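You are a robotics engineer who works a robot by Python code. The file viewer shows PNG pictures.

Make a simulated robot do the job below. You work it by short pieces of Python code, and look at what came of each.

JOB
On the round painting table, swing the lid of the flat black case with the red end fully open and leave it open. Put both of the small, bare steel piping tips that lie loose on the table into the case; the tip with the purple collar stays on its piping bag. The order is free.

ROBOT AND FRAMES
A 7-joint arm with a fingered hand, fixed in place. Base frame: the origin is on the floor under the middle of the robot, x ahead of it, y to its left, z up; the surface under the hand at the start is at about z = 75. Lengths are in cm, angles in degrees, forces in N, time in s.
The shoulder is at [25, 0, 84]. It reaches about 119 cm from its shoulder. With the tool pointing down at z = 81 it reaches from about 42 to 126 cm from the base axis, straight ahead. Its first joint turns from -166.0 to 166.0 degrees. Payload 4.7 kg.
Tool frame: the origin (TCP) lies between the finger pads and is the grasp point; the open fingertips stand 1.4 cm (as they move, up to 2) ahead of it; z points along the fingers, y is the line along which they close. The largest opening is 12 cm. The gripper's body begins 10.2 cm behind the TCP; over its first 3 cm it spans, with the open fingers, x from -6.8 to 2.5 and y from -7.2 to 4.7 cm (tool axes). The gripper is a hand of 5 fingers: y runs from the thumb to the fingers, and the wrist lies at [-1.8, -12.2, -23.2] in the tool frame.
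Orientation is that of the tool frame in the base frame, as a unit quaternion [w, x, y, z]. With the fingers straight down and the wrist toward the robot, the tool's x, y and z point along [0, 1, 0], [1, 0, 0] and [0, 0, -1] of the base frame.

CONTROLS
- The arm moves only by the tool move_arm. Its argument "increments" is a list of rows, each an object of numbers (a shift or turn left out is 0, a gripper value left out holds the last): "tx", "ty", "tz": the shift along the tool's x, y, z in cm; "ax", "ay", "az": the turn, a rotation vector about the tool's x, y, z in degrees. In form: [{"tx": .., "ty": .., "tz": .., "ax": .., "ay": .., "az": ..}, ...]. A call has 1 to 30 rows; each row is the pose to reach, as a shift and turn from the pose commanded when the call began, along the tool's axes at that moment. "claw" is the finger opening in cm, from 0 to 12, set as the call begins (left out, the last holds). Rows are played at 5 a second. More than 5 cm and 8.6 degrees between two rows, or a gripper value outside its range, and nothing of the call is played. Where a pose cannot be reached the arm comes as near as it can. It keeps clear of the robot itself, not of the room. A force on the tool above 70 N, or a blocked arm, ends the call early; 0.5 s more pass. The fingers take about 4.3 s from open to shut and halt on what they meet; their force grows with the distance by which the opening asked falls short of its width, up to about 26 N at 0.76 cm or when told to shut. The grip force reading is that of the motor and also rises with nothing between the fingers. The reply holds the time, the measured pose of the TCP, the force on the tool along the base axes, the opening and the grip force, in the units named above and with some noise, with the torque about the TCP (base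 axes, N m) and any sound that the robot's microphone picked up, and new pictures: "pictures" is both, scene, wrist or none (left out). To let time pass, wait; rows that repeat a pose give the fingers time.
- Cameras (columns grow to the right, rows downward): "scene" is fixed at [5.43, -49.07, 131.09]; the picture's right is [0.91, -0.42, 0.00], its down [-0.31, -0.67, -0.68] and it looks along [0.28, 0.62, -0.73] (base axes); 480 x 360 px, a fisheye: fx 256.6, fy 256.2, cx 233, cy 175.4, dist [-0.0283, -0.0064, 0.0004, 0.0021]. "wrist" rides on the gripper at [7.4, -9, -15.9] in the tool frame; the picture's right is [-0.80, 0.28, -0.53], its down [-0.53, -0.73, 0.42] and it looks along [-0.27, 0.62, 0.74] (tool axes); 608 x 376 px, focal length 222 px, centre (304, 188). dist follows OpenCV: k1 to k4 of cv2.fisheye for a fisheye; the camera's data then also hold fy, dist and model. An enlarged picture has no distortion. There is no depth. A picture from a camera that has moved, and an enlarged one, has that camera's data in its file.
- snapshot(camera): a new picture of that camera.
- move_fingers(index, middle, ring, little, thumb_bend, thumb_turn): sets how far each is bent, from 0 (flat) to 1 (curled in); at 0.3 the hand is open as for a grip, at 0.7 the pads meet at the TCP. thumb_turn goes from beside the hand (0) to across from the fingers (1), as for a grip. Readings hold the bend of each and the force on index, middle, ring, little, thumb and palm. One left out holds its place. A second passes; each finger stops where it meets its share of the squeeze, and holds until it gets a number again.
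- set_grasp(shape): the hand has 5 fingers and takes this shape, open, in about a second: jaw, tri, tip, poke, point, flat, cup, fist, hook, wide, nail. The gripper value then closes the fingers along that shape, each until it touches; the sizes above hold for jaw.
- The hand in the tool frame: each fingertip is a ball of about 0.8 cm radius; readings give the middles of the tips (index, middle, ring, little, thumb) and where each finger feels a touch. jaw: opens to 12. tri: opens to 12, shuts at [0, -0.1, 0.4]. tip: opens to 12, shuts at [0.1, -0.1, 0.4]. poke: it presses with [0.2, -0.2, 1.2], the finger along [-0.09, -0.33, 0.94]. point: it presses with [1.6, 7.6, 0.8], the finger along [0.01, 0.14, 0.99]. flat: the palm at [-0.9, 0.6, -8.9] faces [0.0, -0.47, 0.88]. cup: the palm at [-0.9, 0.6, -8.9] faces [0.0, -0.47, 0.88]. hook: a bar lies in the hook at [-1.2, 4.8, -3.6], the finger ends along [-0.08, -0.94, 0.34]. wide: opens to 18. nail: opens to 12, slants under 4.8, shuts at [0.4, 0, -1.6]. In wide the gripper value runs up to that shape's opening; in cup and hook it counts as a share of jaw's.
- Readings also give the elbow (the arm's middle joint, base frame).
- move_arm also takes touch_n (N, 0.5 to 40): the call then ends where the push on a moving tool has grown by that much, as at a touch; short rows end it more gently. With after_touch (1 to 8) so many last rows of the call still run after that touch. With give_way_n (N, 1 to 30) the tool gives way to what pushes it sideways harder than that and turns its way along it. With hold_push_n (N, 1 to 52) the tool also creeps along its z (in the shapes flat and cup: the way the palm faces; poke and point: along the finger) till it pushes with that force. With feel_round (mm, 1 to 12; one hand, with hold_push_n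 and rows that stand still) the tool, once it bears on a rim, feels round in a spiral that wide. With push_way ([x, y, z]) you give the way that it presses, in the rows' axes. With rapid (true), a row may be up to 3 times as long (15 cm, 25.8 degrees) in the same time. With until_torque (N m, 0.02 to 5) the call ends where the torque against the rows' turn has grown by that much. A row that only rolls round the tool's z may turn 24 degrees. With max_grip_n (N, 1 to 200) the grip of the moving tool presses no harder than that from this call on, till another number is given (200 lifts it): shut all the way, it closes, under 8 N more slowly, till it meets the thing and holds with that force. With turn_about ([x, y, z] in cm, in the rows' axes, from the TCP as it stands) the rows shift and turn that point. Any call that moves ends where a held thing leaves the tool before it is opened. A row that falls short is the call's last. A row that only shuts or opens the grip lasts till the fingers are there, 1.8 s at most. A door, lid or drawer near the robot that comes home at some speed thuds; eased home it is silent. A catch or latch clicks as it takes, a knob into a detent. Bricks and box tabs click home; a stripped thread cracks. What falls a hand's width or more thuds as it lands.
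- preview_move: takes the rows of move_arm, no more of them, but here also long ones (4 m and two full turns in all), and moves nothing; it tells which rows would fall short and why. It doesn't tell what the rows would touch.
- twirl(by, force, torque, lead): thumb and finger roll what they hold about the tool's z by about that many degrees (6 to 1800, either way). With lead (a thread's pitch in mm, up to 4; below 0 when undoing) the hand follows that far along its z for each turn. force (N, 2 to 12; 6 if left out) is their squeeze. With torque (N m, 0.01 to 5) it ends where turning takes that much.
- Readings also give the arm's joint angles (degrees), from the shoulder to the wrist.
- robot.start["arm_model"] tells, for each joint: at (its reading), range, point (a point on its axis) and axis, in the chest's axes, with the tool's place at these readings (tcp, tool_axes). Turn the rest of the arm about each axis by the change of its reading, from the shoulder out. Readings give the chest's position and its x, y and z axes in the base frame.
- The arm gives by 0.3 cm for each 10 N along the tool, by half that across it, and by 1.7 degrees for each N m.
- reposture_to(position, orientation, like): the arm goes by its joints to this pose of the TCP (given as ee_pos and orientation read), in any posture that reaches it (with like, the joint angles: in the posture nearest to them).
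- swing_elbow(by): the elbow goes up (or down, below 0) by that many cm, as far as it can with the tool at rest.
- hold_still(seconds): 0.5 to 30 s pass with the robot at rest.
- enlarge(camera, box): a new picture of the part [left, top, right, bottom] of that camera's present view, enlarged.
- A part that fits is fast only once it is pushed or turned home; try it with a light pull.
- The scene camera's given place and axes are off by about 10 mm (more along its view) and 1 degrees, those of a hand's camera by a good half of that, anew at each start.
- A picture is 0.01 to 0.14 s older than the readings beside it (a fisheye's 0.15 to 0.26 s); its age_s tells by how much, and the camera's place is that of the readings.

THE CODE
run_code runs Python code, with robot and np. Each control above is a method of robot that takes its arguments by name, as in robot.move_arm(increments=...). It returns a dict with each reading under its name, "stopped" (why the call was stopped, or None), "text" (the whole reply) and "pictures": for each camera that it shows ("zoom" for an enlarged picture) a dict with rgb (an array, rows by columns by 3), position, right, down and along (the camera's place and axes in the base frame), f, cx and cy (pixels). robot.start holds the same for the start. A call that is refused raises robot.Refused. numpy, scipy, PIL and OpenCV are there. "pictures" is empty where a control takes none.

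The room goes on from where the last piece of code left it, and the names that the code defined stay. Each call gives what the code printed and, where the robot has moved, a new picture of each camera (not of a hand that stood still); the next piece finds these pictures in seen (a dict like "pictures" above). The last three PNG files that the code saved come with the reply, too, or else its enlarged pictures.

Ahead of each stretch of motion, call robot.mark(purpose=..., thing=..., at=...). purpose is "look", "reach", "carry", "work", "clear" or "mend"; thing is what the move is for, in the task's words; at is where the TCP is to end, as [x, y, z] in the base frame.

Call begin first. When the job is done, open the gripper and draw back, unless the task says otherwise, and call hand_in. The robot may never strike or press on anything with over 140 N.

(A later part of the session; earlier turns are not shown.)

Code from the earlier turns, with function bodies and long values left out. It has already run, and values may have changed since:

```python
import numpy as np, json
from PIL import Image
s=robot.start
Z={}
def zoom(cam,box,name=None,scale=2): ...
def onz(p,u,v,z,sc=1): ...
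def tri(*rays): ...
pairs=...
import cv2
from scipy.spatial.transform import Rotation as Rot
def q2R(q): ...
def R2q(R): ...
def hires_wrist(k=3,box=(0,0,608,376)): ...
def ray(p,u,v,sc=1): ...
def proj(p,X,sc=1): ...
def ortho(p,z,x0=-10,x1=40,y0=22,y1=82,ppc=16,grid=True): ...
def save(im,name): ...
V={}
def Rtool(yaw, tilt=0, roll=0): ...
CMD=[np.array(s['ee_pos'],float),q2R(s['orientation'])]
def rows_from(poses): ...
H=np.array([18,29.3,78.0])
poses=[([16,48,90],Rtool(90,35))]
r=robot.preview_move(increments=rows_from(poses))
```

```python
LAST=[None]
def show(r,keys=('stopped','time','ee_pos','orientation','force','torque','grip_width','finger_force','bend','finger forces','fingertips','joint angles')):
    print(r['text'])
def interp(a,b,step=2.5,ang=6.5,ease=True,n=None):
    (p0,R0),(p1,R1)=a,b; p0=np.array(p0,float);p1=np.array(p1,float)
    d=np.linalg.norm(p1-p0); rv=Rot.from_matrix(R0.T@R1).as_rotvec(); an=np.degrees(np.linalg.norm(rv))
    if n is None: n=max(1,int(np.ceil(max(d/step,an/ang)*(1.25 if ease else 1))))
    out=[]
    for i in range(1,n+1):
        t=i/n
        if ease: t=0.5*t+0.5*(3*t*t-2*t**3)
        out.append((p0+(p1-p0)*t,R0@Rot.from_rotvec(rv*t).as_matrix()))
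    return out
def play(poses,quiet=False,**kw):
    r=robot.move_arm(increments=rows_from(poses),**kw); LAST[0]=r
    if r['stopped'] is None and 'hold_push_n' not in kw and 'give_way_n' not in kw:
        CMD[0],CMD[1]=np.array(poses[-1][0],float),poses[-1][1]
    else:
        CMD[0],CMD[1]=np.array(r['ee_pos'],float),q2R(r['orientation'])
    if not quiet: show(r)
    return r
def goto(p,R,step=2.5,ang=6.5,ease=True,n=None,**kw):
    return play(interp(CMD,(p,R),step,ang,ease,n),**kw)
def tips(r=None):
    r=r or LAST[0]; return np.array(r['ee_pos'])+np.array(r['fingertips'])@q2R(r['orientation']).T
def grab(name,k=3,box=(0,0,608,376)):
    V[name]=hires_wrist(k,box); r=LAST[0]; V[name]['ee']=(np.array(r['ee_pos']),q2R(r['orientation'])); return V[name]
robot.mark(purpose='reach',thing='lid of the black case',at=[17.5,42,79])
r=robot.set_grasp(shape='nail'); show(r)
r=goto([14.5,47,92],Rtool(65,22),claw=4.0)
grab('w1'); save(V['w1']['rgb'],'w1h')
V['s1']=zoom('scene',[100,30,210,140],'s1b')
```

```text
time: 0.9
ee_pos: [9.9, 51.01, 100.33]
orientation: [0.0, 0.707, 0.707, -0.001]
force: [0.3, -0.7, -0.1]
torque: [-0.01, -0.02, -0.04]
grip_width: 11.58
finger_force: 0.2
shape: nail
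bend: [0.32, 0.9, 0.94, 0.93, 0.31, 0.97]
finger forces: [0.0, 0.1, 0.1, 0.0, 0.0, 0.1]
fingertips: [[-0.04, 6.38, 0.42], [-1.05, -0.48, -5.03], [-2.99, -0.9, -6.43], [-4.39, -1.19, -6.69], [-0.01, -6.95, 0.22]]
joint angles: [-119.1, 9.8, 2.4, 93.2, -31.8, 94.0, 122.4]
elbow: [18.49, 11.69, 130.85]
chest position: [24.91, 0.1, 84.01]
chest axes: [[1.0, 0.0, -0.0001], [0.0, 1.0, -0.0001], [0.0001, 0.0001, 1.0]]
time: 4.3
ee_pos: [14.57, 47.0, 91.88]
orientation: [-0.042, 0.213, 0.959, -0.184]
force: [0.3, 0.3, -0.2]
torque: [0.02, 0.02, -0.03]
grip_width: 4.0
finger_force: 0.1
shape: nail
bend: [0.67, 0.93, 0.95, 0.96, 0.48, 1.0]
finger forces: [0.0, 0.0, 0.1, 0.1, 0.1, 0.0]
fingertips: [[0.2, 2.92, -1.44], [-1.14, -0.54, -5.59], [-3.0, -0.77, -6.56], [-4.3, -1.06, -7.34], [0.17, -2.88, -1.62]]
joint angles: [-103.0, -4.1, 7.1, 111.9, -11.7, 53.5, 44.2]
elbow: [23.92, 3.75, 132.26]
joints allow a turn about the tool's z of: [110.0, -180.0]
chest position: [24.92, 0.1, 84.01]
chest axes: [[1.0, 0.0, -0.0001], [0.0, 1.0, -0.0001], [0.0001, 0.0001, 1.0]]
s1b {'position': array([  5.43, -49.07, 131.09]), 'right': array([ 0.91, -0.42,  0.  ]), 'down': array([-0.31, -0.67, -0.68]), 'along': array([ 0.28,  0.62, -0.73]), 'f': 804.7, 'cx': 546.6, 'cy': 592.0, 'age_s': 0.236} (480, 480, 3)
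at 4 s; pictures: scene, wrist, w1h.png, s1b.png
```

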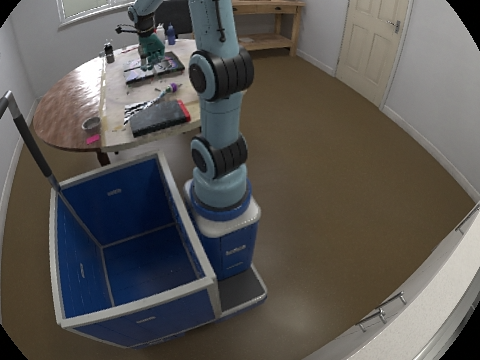

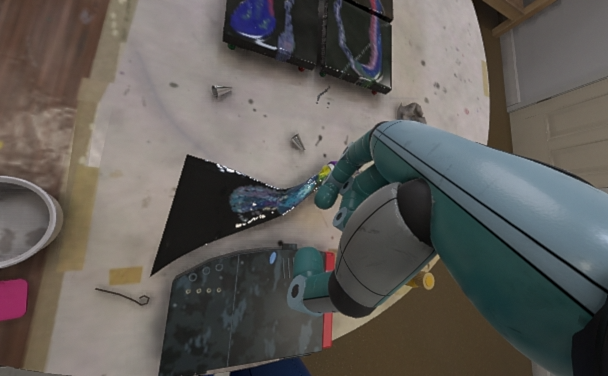

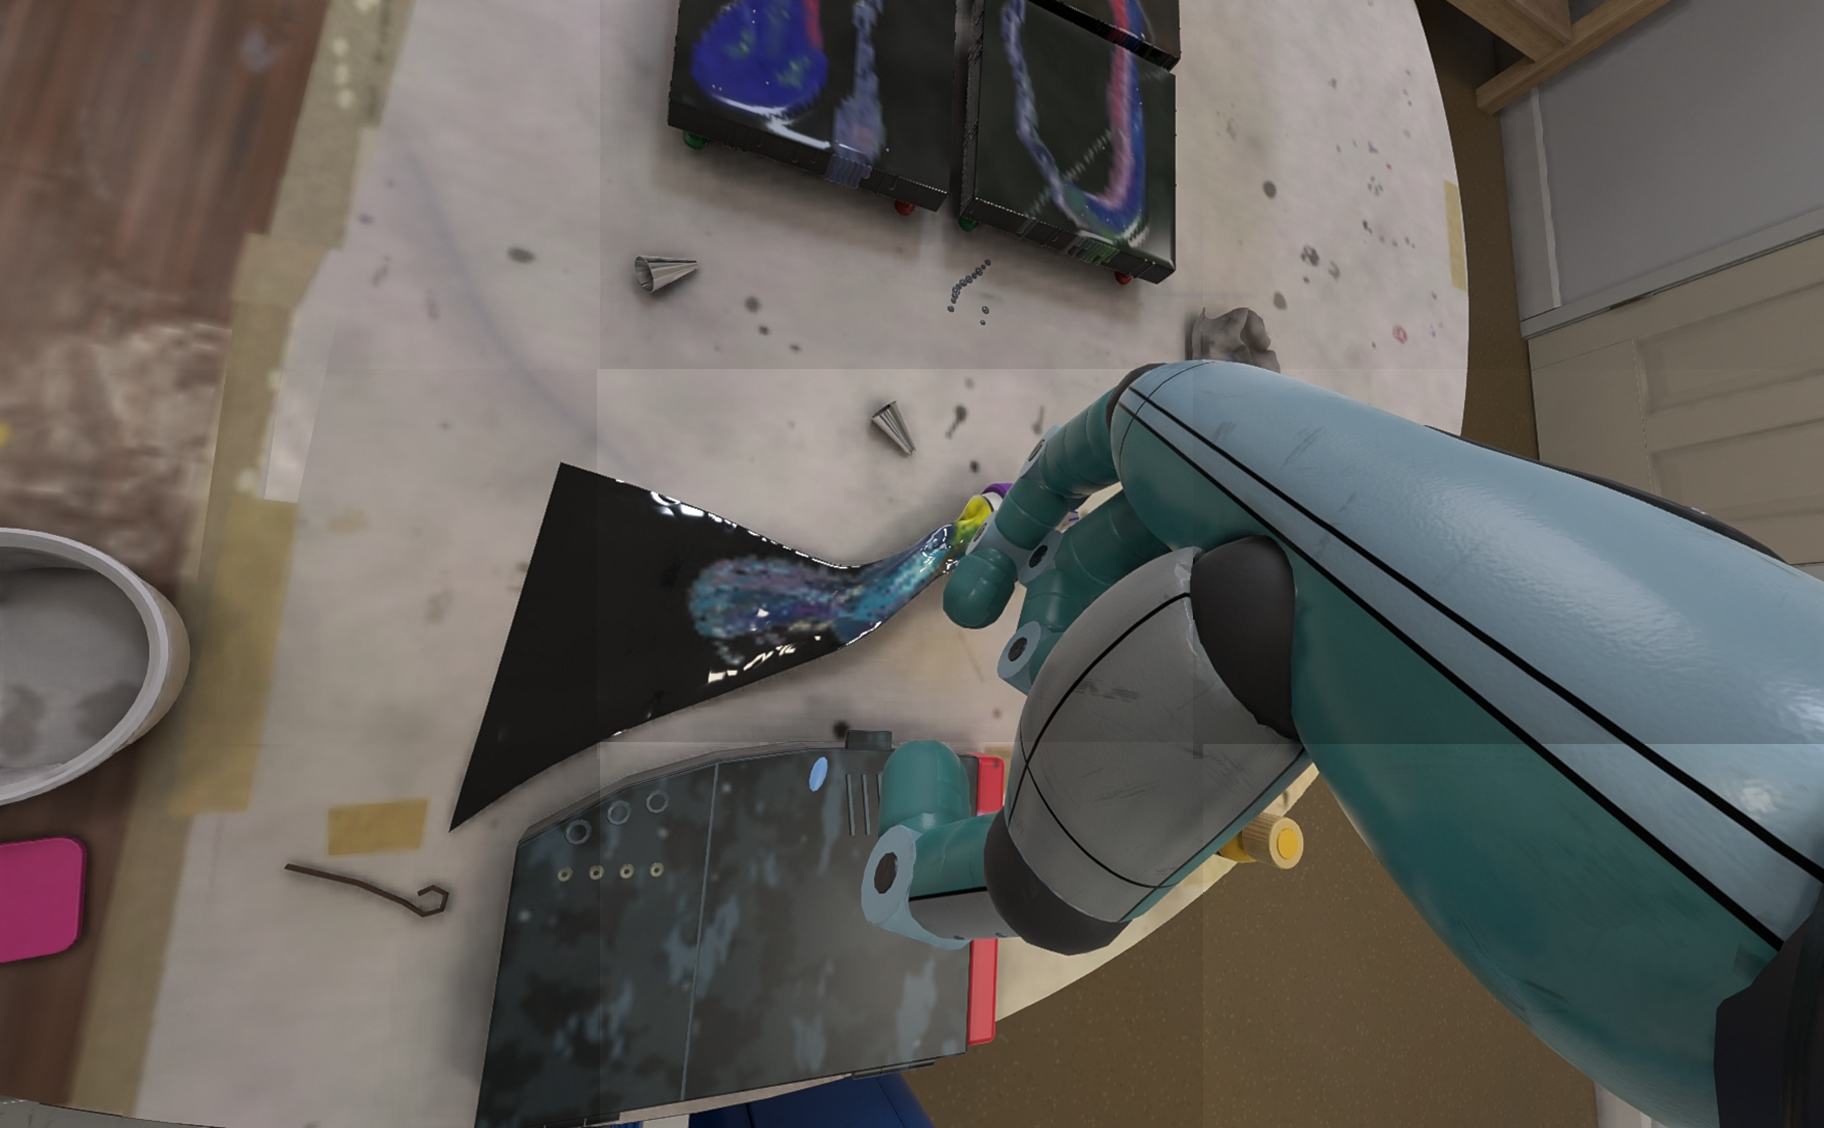

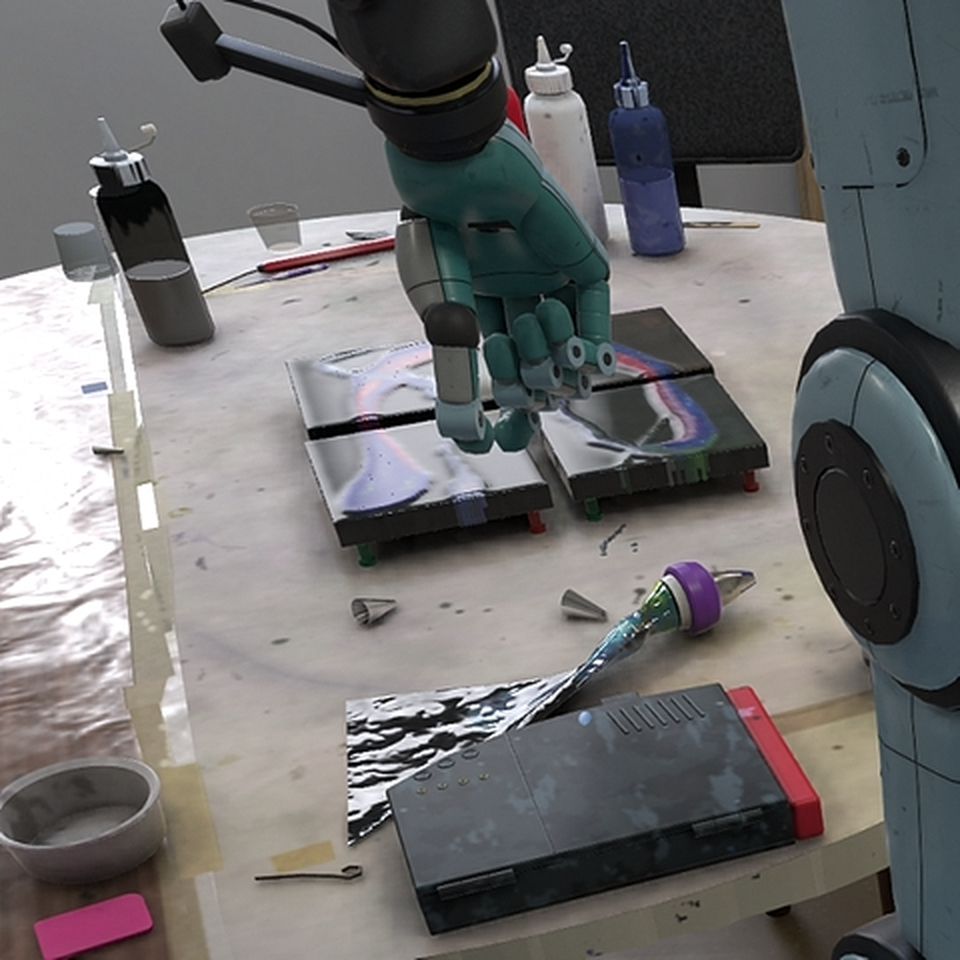

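```python
def toolcam(p):
    e,R=p['ee']; q=dict(p); q['position']=R.T@(p['position']-e)
    for k in('right','down','along'): q[k]=R.T@p[k]
    return q
tc=toolcam(V['w1']); print({k:np.round(v,4).tolist() for k,v in tc.items() if k in('position','right','down','along')})
tc0=toolcam(V['w0']); print({k:np.round(v,4).tolist() for k,v in tc0.items() if k in('position','right','down','along')})
print('tips proj',proj(tc,np.array(LAST[0]['fingertips'])))
def onx(p,u,v,x,sc=1):
    o,d=ray(p,u,v,sc); return o+d*(x-o[0])/d[0]
for n,(u,v) in dict(dip=(975,537),pip=(1037,452),thumbip=(885,873),mid_pip=(1038,555),mid_dip=(1018,650)).items():
    print(n,[onx(tc,u,v,x) for x in (-0.2,1.0,1.3,1.6)])
V['s1']=robot.enlarge(camera='scene',box=[112,55,198,141])['pictures']['zoom']
save(np.hstack([ortho(V['w0'],75.0),ortho(V['w1'],75.0)]),'o1')
im=Image.fromarray(V['s1']['rgb']).resize((1440,1440),Image.LANCZOS); im.save('s1c.png')
print(proj(V['s1'],tips(),3), tips())
```

```text
{'position': [7.4997, -9.0261, -15.858], 'right': [-0.8034, 0.2772, -0.527], 'down': [-0.5314, -0.7331, 0.4244], 'along': [-0.2688, 0.6209, 0.7364]}
{'position': [7.4575, -8.9925, -15.9079], 'right': [-0.8037, 0.2792, -0.5254], 'down': [-0.532, -0.7325, 0.4248], 'along': [-0.2663, 0.6209, 0.7373]}
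tips proj [[ 964.13  604.86]
 [1082.38  683.54]
 [1174.03  720.03]
 [1245.15  750.96]
 [ 915.16  786.14]]
dip [array([-0.2 ,  7.04,  0.04]), array([ 1.  ,  4.54, -2.44]), array([ 1.3 ,  3.91, -3.06]), array([ 1.6 ,  3.29, -3.68])]
pip [array([-0.2 ,  9.48, -2.69]), array([ 1.  ,  6.59, -4.74]), array([ 1.3 ,  5.87, -5.26]), array([ 1.6 ,  5.15, -5.77])]
thumbip [array([-0.2 , -4.73, -0.66]), array([ 1.  , -5.4 , -3.03]), array([ 1.3 , -5.57, -3.62]), array([ 1.6 , -5.74, -4.21])]
mid_pip [array([-0.2 ,  3.66, -4.13]), array([ 1.  ,  1.68, -5.96]), array([ 1.3 ,  1.19, -6.42]), array([ 1.6 ,  0.7 , -6.87])]
mid_dip [array([-0.2 ,  0.39, -4.17]), array([ 1.  , -1.07, -5.99]), array([ 1.3 , -1.44, -6.45]), array([ 1.6 , -1.81, -6.9 ])]
[[743.05 341.61]
 [729.34 168.77]
 [792.58 126.82]
 [835.35  92.4 ]
 [672.57 336.93]] [[15.76 50.02 92.14]
 [16.28 47.93 97.27]
 [18.03 47.28 98.25]
 [19.21 46.74 99.08]
 [13.54 45.19 94.45]]
at 4 s; pictures: o1.png, s1c.png
```

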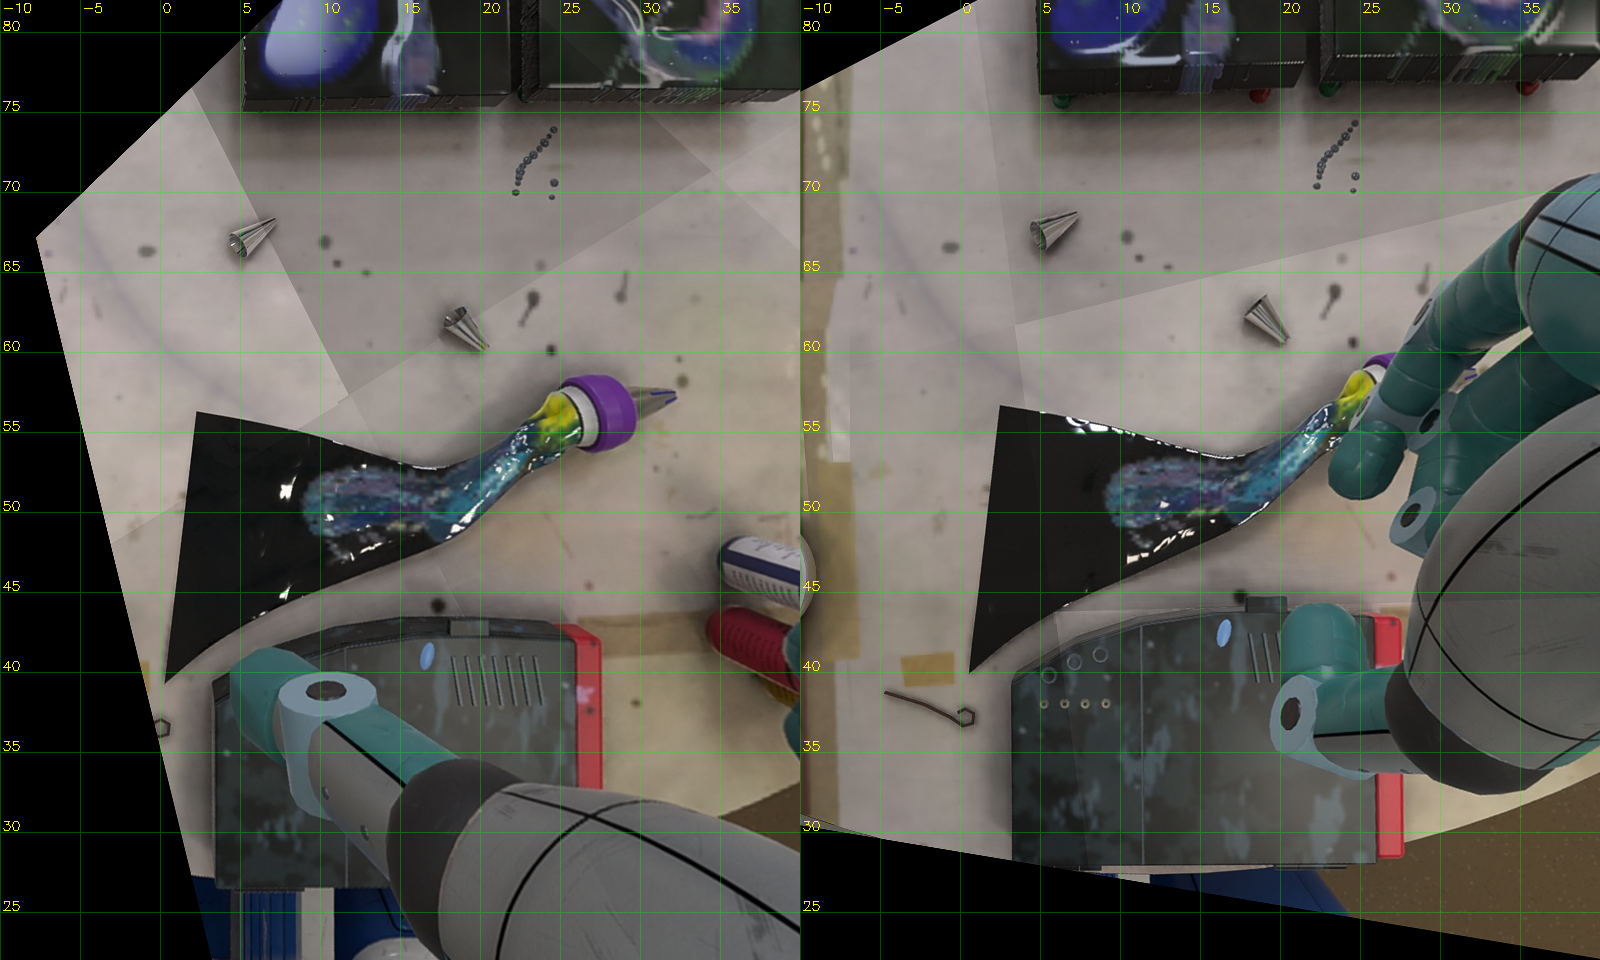

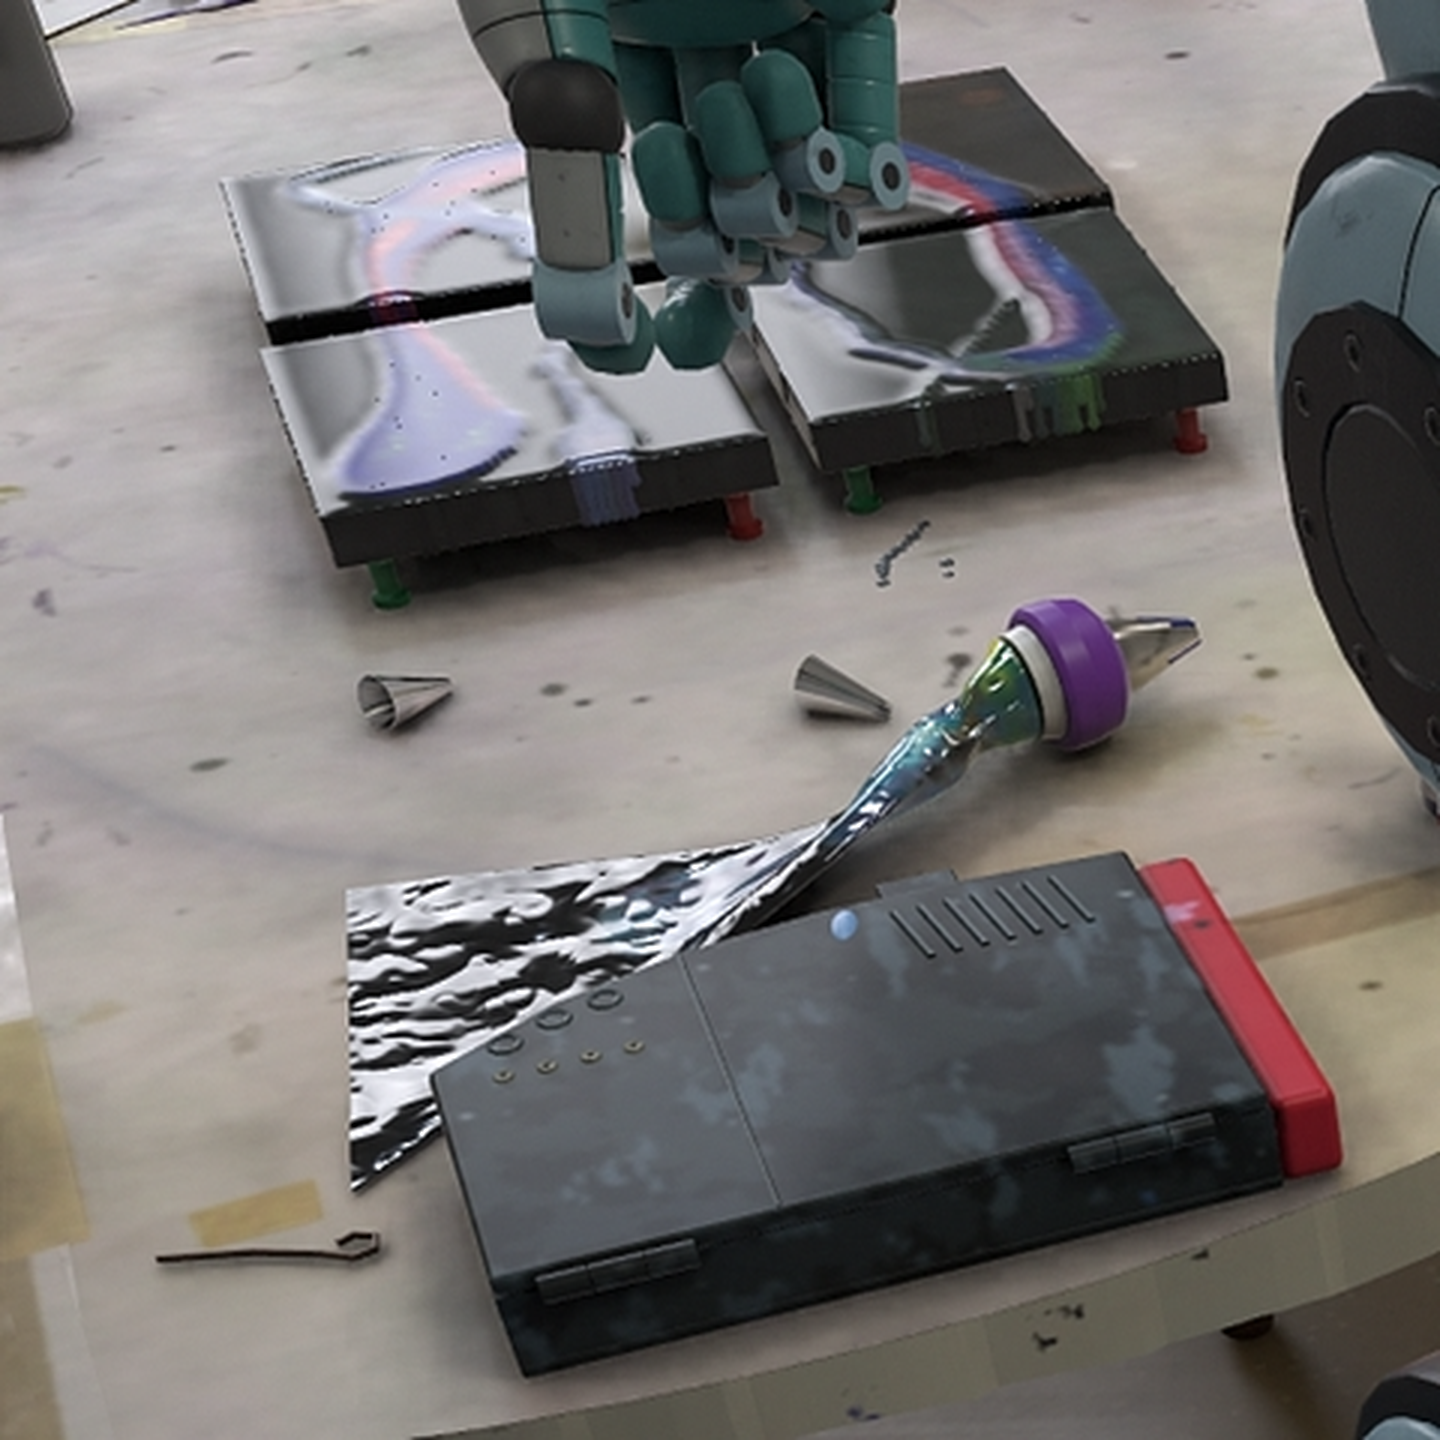

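```python
from scipy.optimize import least_squares
OBS={
'tA':{'w0':(406,683),'w1':(752,304),'s1':(553,689)},
'tB':{'w0':(443,683),'w1':(763,330),'s1':(583,702)},
'tC':{'w0':(477,660),'w1':(795,347),'s1':(640,699)},
'tD':{'w0':(216,919),'w1':(520,255),'s1':(207,765)},
'tE':{'w0':(666,553),'w1':(974,466)},
'tF':{'w0':(828,759),'w1':(841,729)},
'td1':{'w0':(517,462),'w1':(985,310),'s1':(947,562)},
'td2':{'w0':(530,471),'w1':(982,322),'s1':(950,574)},
'td3':{'w0':(501,493),'w1':(950,308),'s1':(882,583)},
'td4':{'w0':(465,432),'w1':(987,262),'s1':(925,523)},
'tG':{'w0':(507,128),'w1':(1269,189)},
'tH':{'w0':(626,207),'w1':(1279,300)},
'tP':{'w0':(698,138),'w1':(1399,334)},
'bag1':{'w0':(503,933),'w1':(561,463),'s1':(346,889)},
'bag2':{'w0':(790,1098),'w1':(449,832),'s1':(353,1193)},
'blue':{'w0':(863,790),'w1':(818,773),'s1':(844,924)},
'LFL':{'w1':(518,848),'s1':(431,1077),'w0':(830,1036)},
'LNR':{'w1':(967,1051),'s1':(1268,1096)},
'LFR':{'w0':(892,670),'s1':(1125,852)},
'LNL':{'w0':(990,1098),'s1':(495,1278)},
'TabL':{'w1':(847,731),'s1':(877,885)},
'TabR':{'w1':(890,731),'s1':(952,869)},
'sc1':{'w1':(564,874),'s1':(503,1075)},
'sc4':{'w1':(656,869),'s1':(633,1046)},
'LseamF':{'w1':(716,766),'s1':(683,957)},
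'LseamN':{'w1':(682,1095),'s1':(779,1204)},
}
def conv(p,u,v,sc,q):
    u=(u+.5)/sc;v=(v+.5)/sc
    return ((u-p['cx'])/p['f']*q['f']+q['cx']-.5,(v-p['cy'])/p['f']*q['f']+q['cy']-.5)
OBS['TabL']['w0']=conv(Z['w2'],375,524,2,V['w0']); OBS['TabR']['w0']=conv(Z['w2'],426,394,2,V['w0'])
SC={'s1':3}
T1=tips().copy(); FT1=np.array(LAST[0]['fingertips'])
KNOWN=[('s1',T1[0],(692,335),3),('s1',T1[4],(618,338),5),('w1',T1[0],(973,599),4),('w1',T1[4],(922,781),6)]
def corr(p,c,e=None):
    Rc=np.stack([p['right'],p['down'],p['along']],1); pos=p['position']+Rc@c[:3]; Rc=Rc@Rot.from_rotvec(np.radians(c[3:])).as_matrix()
    if e is not None: pos=pos+e[:3]; Rc=Rot.from_rotvec(np.radians(e[3:])).as_matrix()@Rc
    q=dict(p); q.update(position=pos,right=Rc[:,0],down=Rc[:,1],along=Rc[:,2]); return q
CAL={}
def BA(ztab=(75,0.5),verbose=True):
    names=list(OBS); wv=sorted({v for o in OBS.values() for v in o if v[0]=='w'}); sv=sorted({v for o in OBS.values() for v in o if v[0]=='s'}|{k[0] for k in KNOWN if k[0][0]=='s'})
    X0=[tri(*[ray(V[v],*uv,SC.get(v,1)) for v,uv in OBS[n].items()])[0] for n in names]
    x0=np.concatenate([np.zeros(12),[75,78.3],np.zeros(6*len(wv)),np.ravel(X0)])
    def cams(x):
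        C={v:corr(V[v],x[:6],x[14+6*i:20+6*i]) for i,v in enumerate(wv)}
        C.update({v:corr(V[v],x[6:12]) for v in sv}); return C
    def res(x):
        C=cams(x); X=x[14+6*len(wv):].reshape(-1,3); r=[]
        for n,P in zip(names,X):
            for v,uv in OBS[n].items(): r+=list((proj(C[v],P,SC.get(v,1))-uv)/(1.0 if v[0]=='w' else 1.5))
            if n[0]=='t': r.append((P[2]-x[12])/0.04)
            if n[0]=='L': r.append((P[2]-x[13])/0.04)
        for v,P,uv,sg in KNOWN: r+=list((proj(C[v],P,SC.get(v,1))-uv)/sg)
        r+=list(x[:3]/0.4)+list(x[3:6]/0.5)+list(x[6:9]/1.0)+list(x[9:12]/0.8)+[(x[12]-ztab[0])/ztab[1]]
        r+=list(x[14:14+6*len(wv)]/np.tile([.04,.04,.04,.08,.08,.08],len(wv)))
        return np.array(r)
    o=least_squares(res,x0,loss='soft_l1',f_scale=2); x=o.x
    cov=np.linalg.inv(o.jac.T@o.jac); sd=np.sqrt(np.diag(cov))
    CAL.update(w=x[:6],s=x[6:12],zt=x[12],zl=x[13],C=cams(x),X=dict(zip(names,x[14+6*len(wv):].reshape(-1,3))))
    print('rms',np.sqrt(np.mean(o.fun**2)),'max',np.abs(o.fun).max(),'w',x[:6],sd[:6],'s',x[6:12],'zt,zl',x[12:14],sd[12:14])
    if verbose:
        for i,n in enumerate(names): print(n,CAL['X'][n],sd[14+6*len(wv)+3*i:][:3])
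BA()
```

```text
rms 0.5322494163074918 max 3.5345454043423388 w [-0.22  0.22 -0.31  0.35 -0.15  0.54] [0.07 0.11 0.16 0.18 0.15 0.3 ] s [ 0.35  0.29  0.11  0.24  0.66 -0.15] zt,zl [74.83 77.99] [0.15 0.12]
tA [10.23 67.48 74.82] [0.13 0.14 0.16]
tB [10.99 66.12 74.83] [0.13 0.13 0.16]
tC [12.81 65.56 74.83] [0.12 0.13 0.15]
tD [-0.98 66.9  74.81] [0.15 0.17 0.16]
tE [24.48 60.67 74.83] [0.14 0.11 0.16]
tF [17.21 44.65 74.83] [0.08 0.09 0.16]
td1 [24.72 71.23 74.83] [0.18 0.15 0.16]
td2 [24.6  70.32 74.83] [0.17 0.15 0.16]
td3 [22.25 70.63 74.83] [0.17 0.15 0.16]
td4 [24.73 74.6  74.83] [0.19 0.17 0.16]
tG [50.77 89.52 74.83] [0.41 0.28 0.16]
tH [51.48 79.55 74.83] [0.36 0.25 0.16]
tP [66.59 80.67 74.82] [0.47 0.3  0.16]
bag1 [ 2.11 56.8  74.9 ] [0.11 0.13 0.15]
bag2 [ 0.08 39.9  74.97] [0.12 0.14 0.14]
blue [15.22 42.87 78.1 ] [0.07 0.09 0.12]
LFL [ 3.07 39.92 77.95] [0.11 0.12 0.12]
LNR [23.88 29.64 77.96] [0.13 0.16 0.12]
LFR [23.83 43.65 77.98] [0.09 0.11 0.12]
LNL [ 3.15 29.6  78.04] [0.14 0.17 0.13]
TabL [16.61 44.83 77.98] [0.07 0.08 0.12]
TabR [18.86 44.85 77.96] [0.07 0.09 0.13]
sc1 [ 4.9  38.86 78.14] [0.1  0.12 0.12]
sc4 [ 8.43 38.88 78.12] [0.09 0.11 0.12]
LseamF [10.56 43.14 78.  ] [0.08 0.1  0.12]
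LseamN [10.51 29.86 78.03] [0.12 0.15 0.12]
at 4 s; pictures: none, as the robot has not moved
```

```python
C=CAL['C']
save(np.hstack([ortho(C['w0'],77,10,28,40,58,45),ortho(C['w1'],77,10,28,40,58,45)]),'o2')
zw=corr(Z['w2'],CAL['w']); 
for n,uv in dict(tabOL=(375,524),tabIL=(421,547),tabOR=(426,394),tabIR=(468,418)).items(): print(n,onz(zw,*uv,77.97,2))
for n,uv in dict(tabOLb=(366,533),tabILb=(410,556)).items(): print(n,onx(zw,*uv,16.61,2))
def ony(p,u,v,y,sc=1):
    o,d=ray(p,u,v,sc); return o+d*(y-o[1])/d[1]
print('base NL',onz(C['s1'],527,1376,74.85,3),'base NR',onz(C['s1'],1282,1183,74.85,3))
print('hinge R end',tri(ray(C['s1'],1213,1123,3),ray(C['w1'],934,1060)), 'hinge L end',tri(ray(C['s1'],1072,1160,3),ray(C['w1'],853,1074)))
print(ony(C['s1'],540,1290,29.3,3),ony(C['s1'],1072,1160,29.3,3))
p=zoom('wrist',[255,130,385,260],'wz')
```

```text
tabOL [16.68 44.76 77.97]
tabIL [16.71 43.94 77.97]
tabOR [18.92 44.72 77.97]
tabIR [18.91 43.93 77.97]
tabOLb [16.61 44.74 77.68]
tabILb [16.61 43.96 77.71]
base NL [ 3.09 29.71 74.85] base NR [23.94 29.87 74.85]
hinge R end (array([22.22, 29.35, 77.69]), [0.06320369922117396, 0.06320369922118581]) hinge L end (array([18.19, 29.3 , 77.62]), [0.0004517125702387809, 0.0004517125702444418])
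[ 4.12 29.3  77.61] [18.19 29.3  77.62]
wz {'position': array([  6.75,  47.89, 109.97]), 'right': array([0.92, 0.07, 0.39]), 'down': array([ 0.13, -0.98, -0.12]), 'along': array([ 0.37,  0.16, -0.91]), 'f': 643.0, 'cx': 257.7, 'cy': 167.8, 'age_s': 0.139} (376, 608, 3)
at 4 s; pictures: o2.png, wz.png
```

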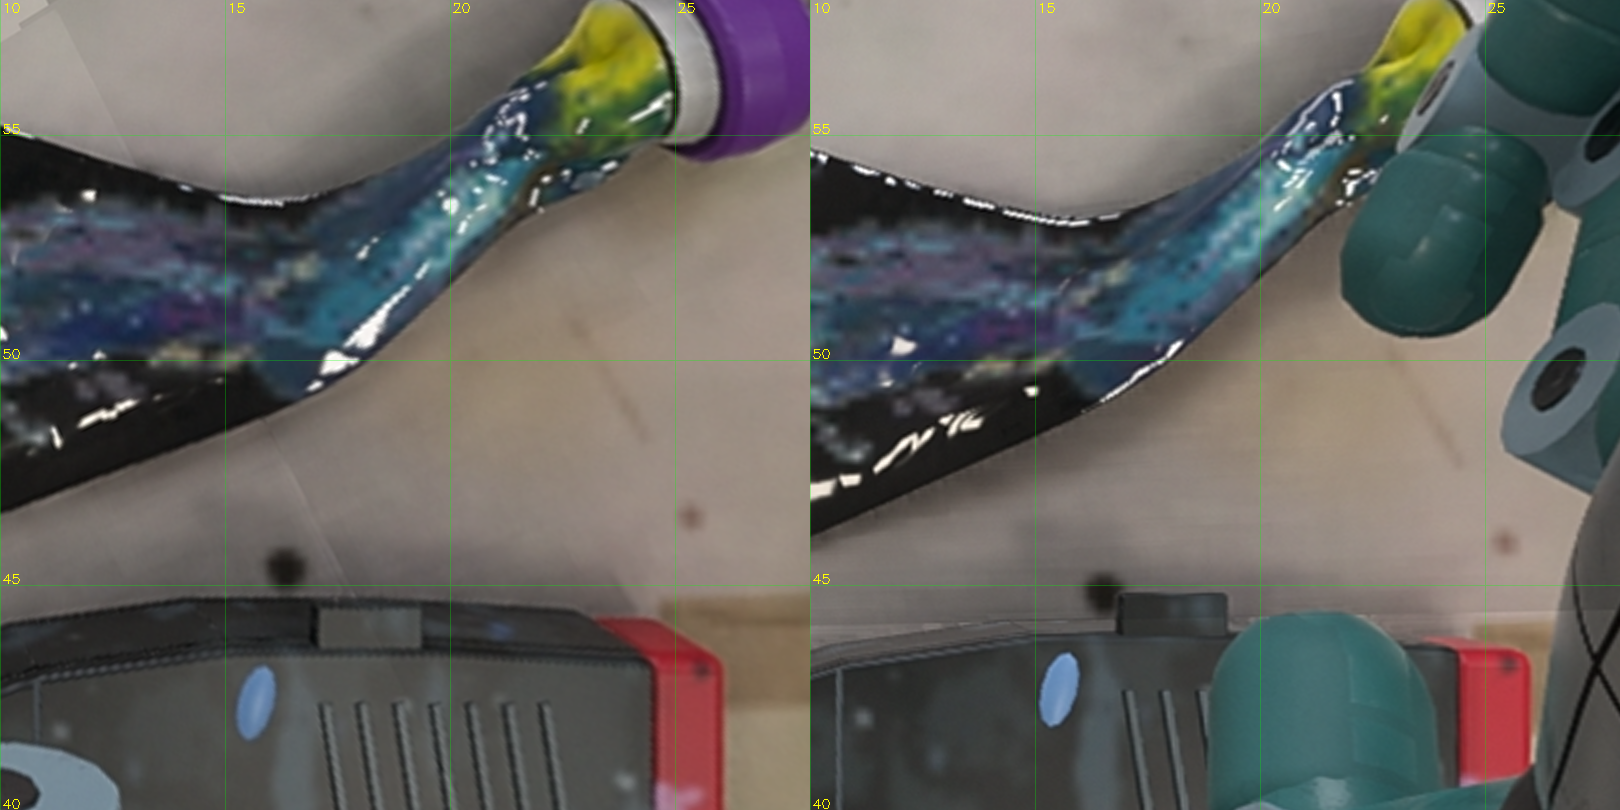

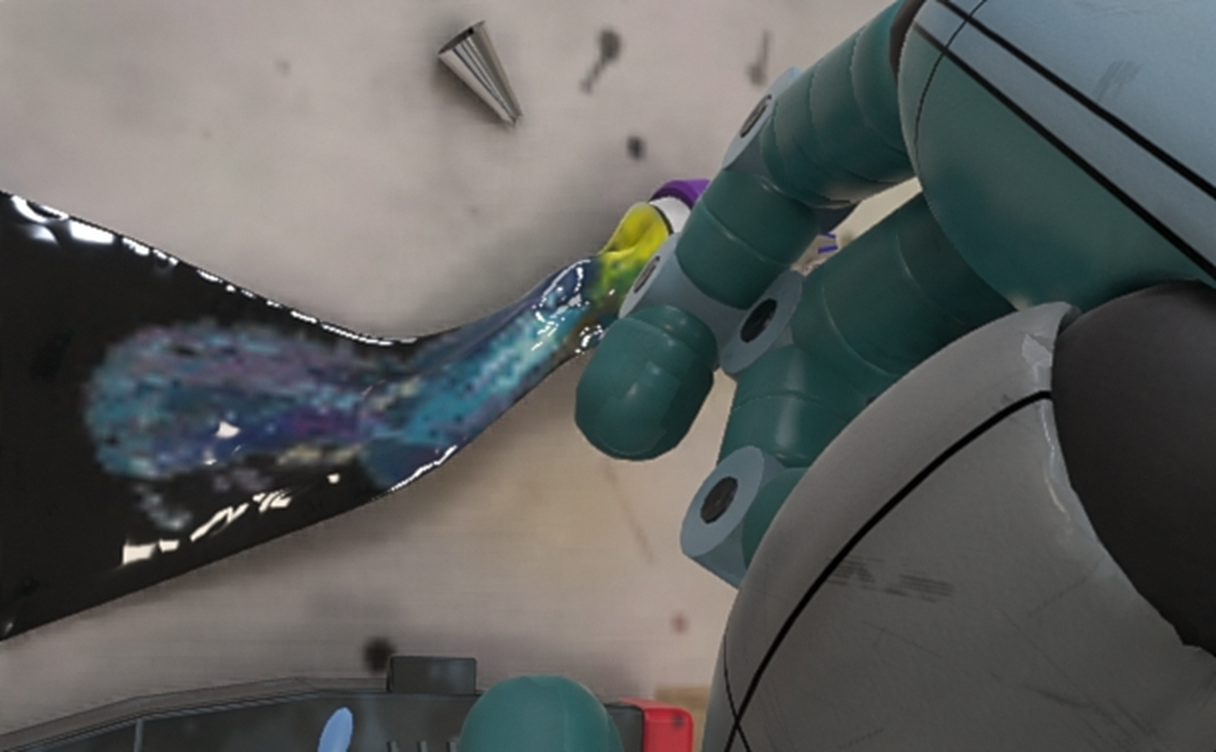

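```python
IDX=np.array([0.2,2.92,-1.44])
def at_index(P,R): return (np.array(P,float)-R@IDX,R)
Ra=Rtool(65,29)
robot.mark(purpose='reach',thing='lid of the black case',at=[float(v) for v in at_index([17.8,44.95,76.5],Ra)[0]])
r=goto(*at_index([18.25,46.0,80.0],Ra),step=2.2)
print(tips())
grab('w2'); save(V['w2']['rgb'],'w2h')
V['s2']=robot.enlarge(camera='scene',box=[112,55,198,141])['pictures']['zoom']; SC['s2']=3
Image.fromarray(V['s2']['rgb']).resize((1440,1440),Image.LANCZOS).save('s2c.png')
c=corr(V['w2'],CAL['w'])
for n,P in CAL['X'].items(): print(n,proj(c,P))
print(proj(corr(V['s2'],CAL['s']),tips(),3))
```

```text
time: 6.5
ee_pos: [17.01, 42.96, 80.19]
orientation: [-0.053, 0.209, 0.946, -0.243]
force: [-0.6, 0.0, -0.3]
torque: [0.0, -0.02, 0.0]
grip_width: 4.0
finger_force: 0.0
shape: nail
bend: [0.67, 0.93, 0.95, 0.96, 0.48, 1.0]
finger forces: [0.1, 0.1, 0.0, 0.0, 0.0, 0.0]
fingertips: [[0.2, 2.92, -1.44], [-1.14, -0.54, -5.59], [-3.0, -0.77, -6.56], [-4.3, -1.06, -7.34], [0.17, -2.88, -1.62]]
joint angles: [-98.2, -3.1, 14.1, 119.8, -6.7, 42.5, 37.9]
elbow: [23.92, 7.4, 131.28]
joints allow a turn about the tool's z of: [150.0, -190.0]
chest position: [24.92, 0.1, 84.01]
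chest axes: [[1.0, 0.0, -0.0001], [0.0, 1.0, -0.0001], [0.0001, 0.0001, 1.0]]
[[18.2  45.99 80.05]
 [18.97 44.5  85.35]
 [20.77 43.95 86.31]
 [22.   43.52 87.14]
 [16.12 41.45 83.  ]]
tA [766.28 -21.78]
tB [783.16  21.69]
tC [830.66  54.36]
tD [ 392.66 -149.92]
tE [1089.65  264.2 ]
tF [885.17 630.17]
td1 [1115.37   29.83]
td2 [1111.07   48.72]
td3 [1064.36   21.42]
td4 [1121.74  -42.92]
tG [1524.16 -100.9 ]
tH [1524.82   67.39]
tP [1678.13  134.55]
bag1 [460.77 195.36]
bag2 [289.17 746.93]
blue [848.56 688.74]
LFL [369.68 776.83]
LNR [1050.9  1090.09]
LFR [1084.88  679.89]
LNL [ 306.66 1208.67]
TabL [895.96 629.56]
TabR [959.85 634.67]
sc1 [445.13 821.47]
sc4 [594.15 819.73]
LseamF [693.58 669.71]
LseamN [ 633.15 1147.78]
[[ 905.75  791.83]
 [ 906.82  637.78]
 [ 967.87  601.12]
 [1009.52  571.07]
 [ 849.12  785.22]]
at 6 s; pictures: scene, wrist, w2h.png, s2c.png
```

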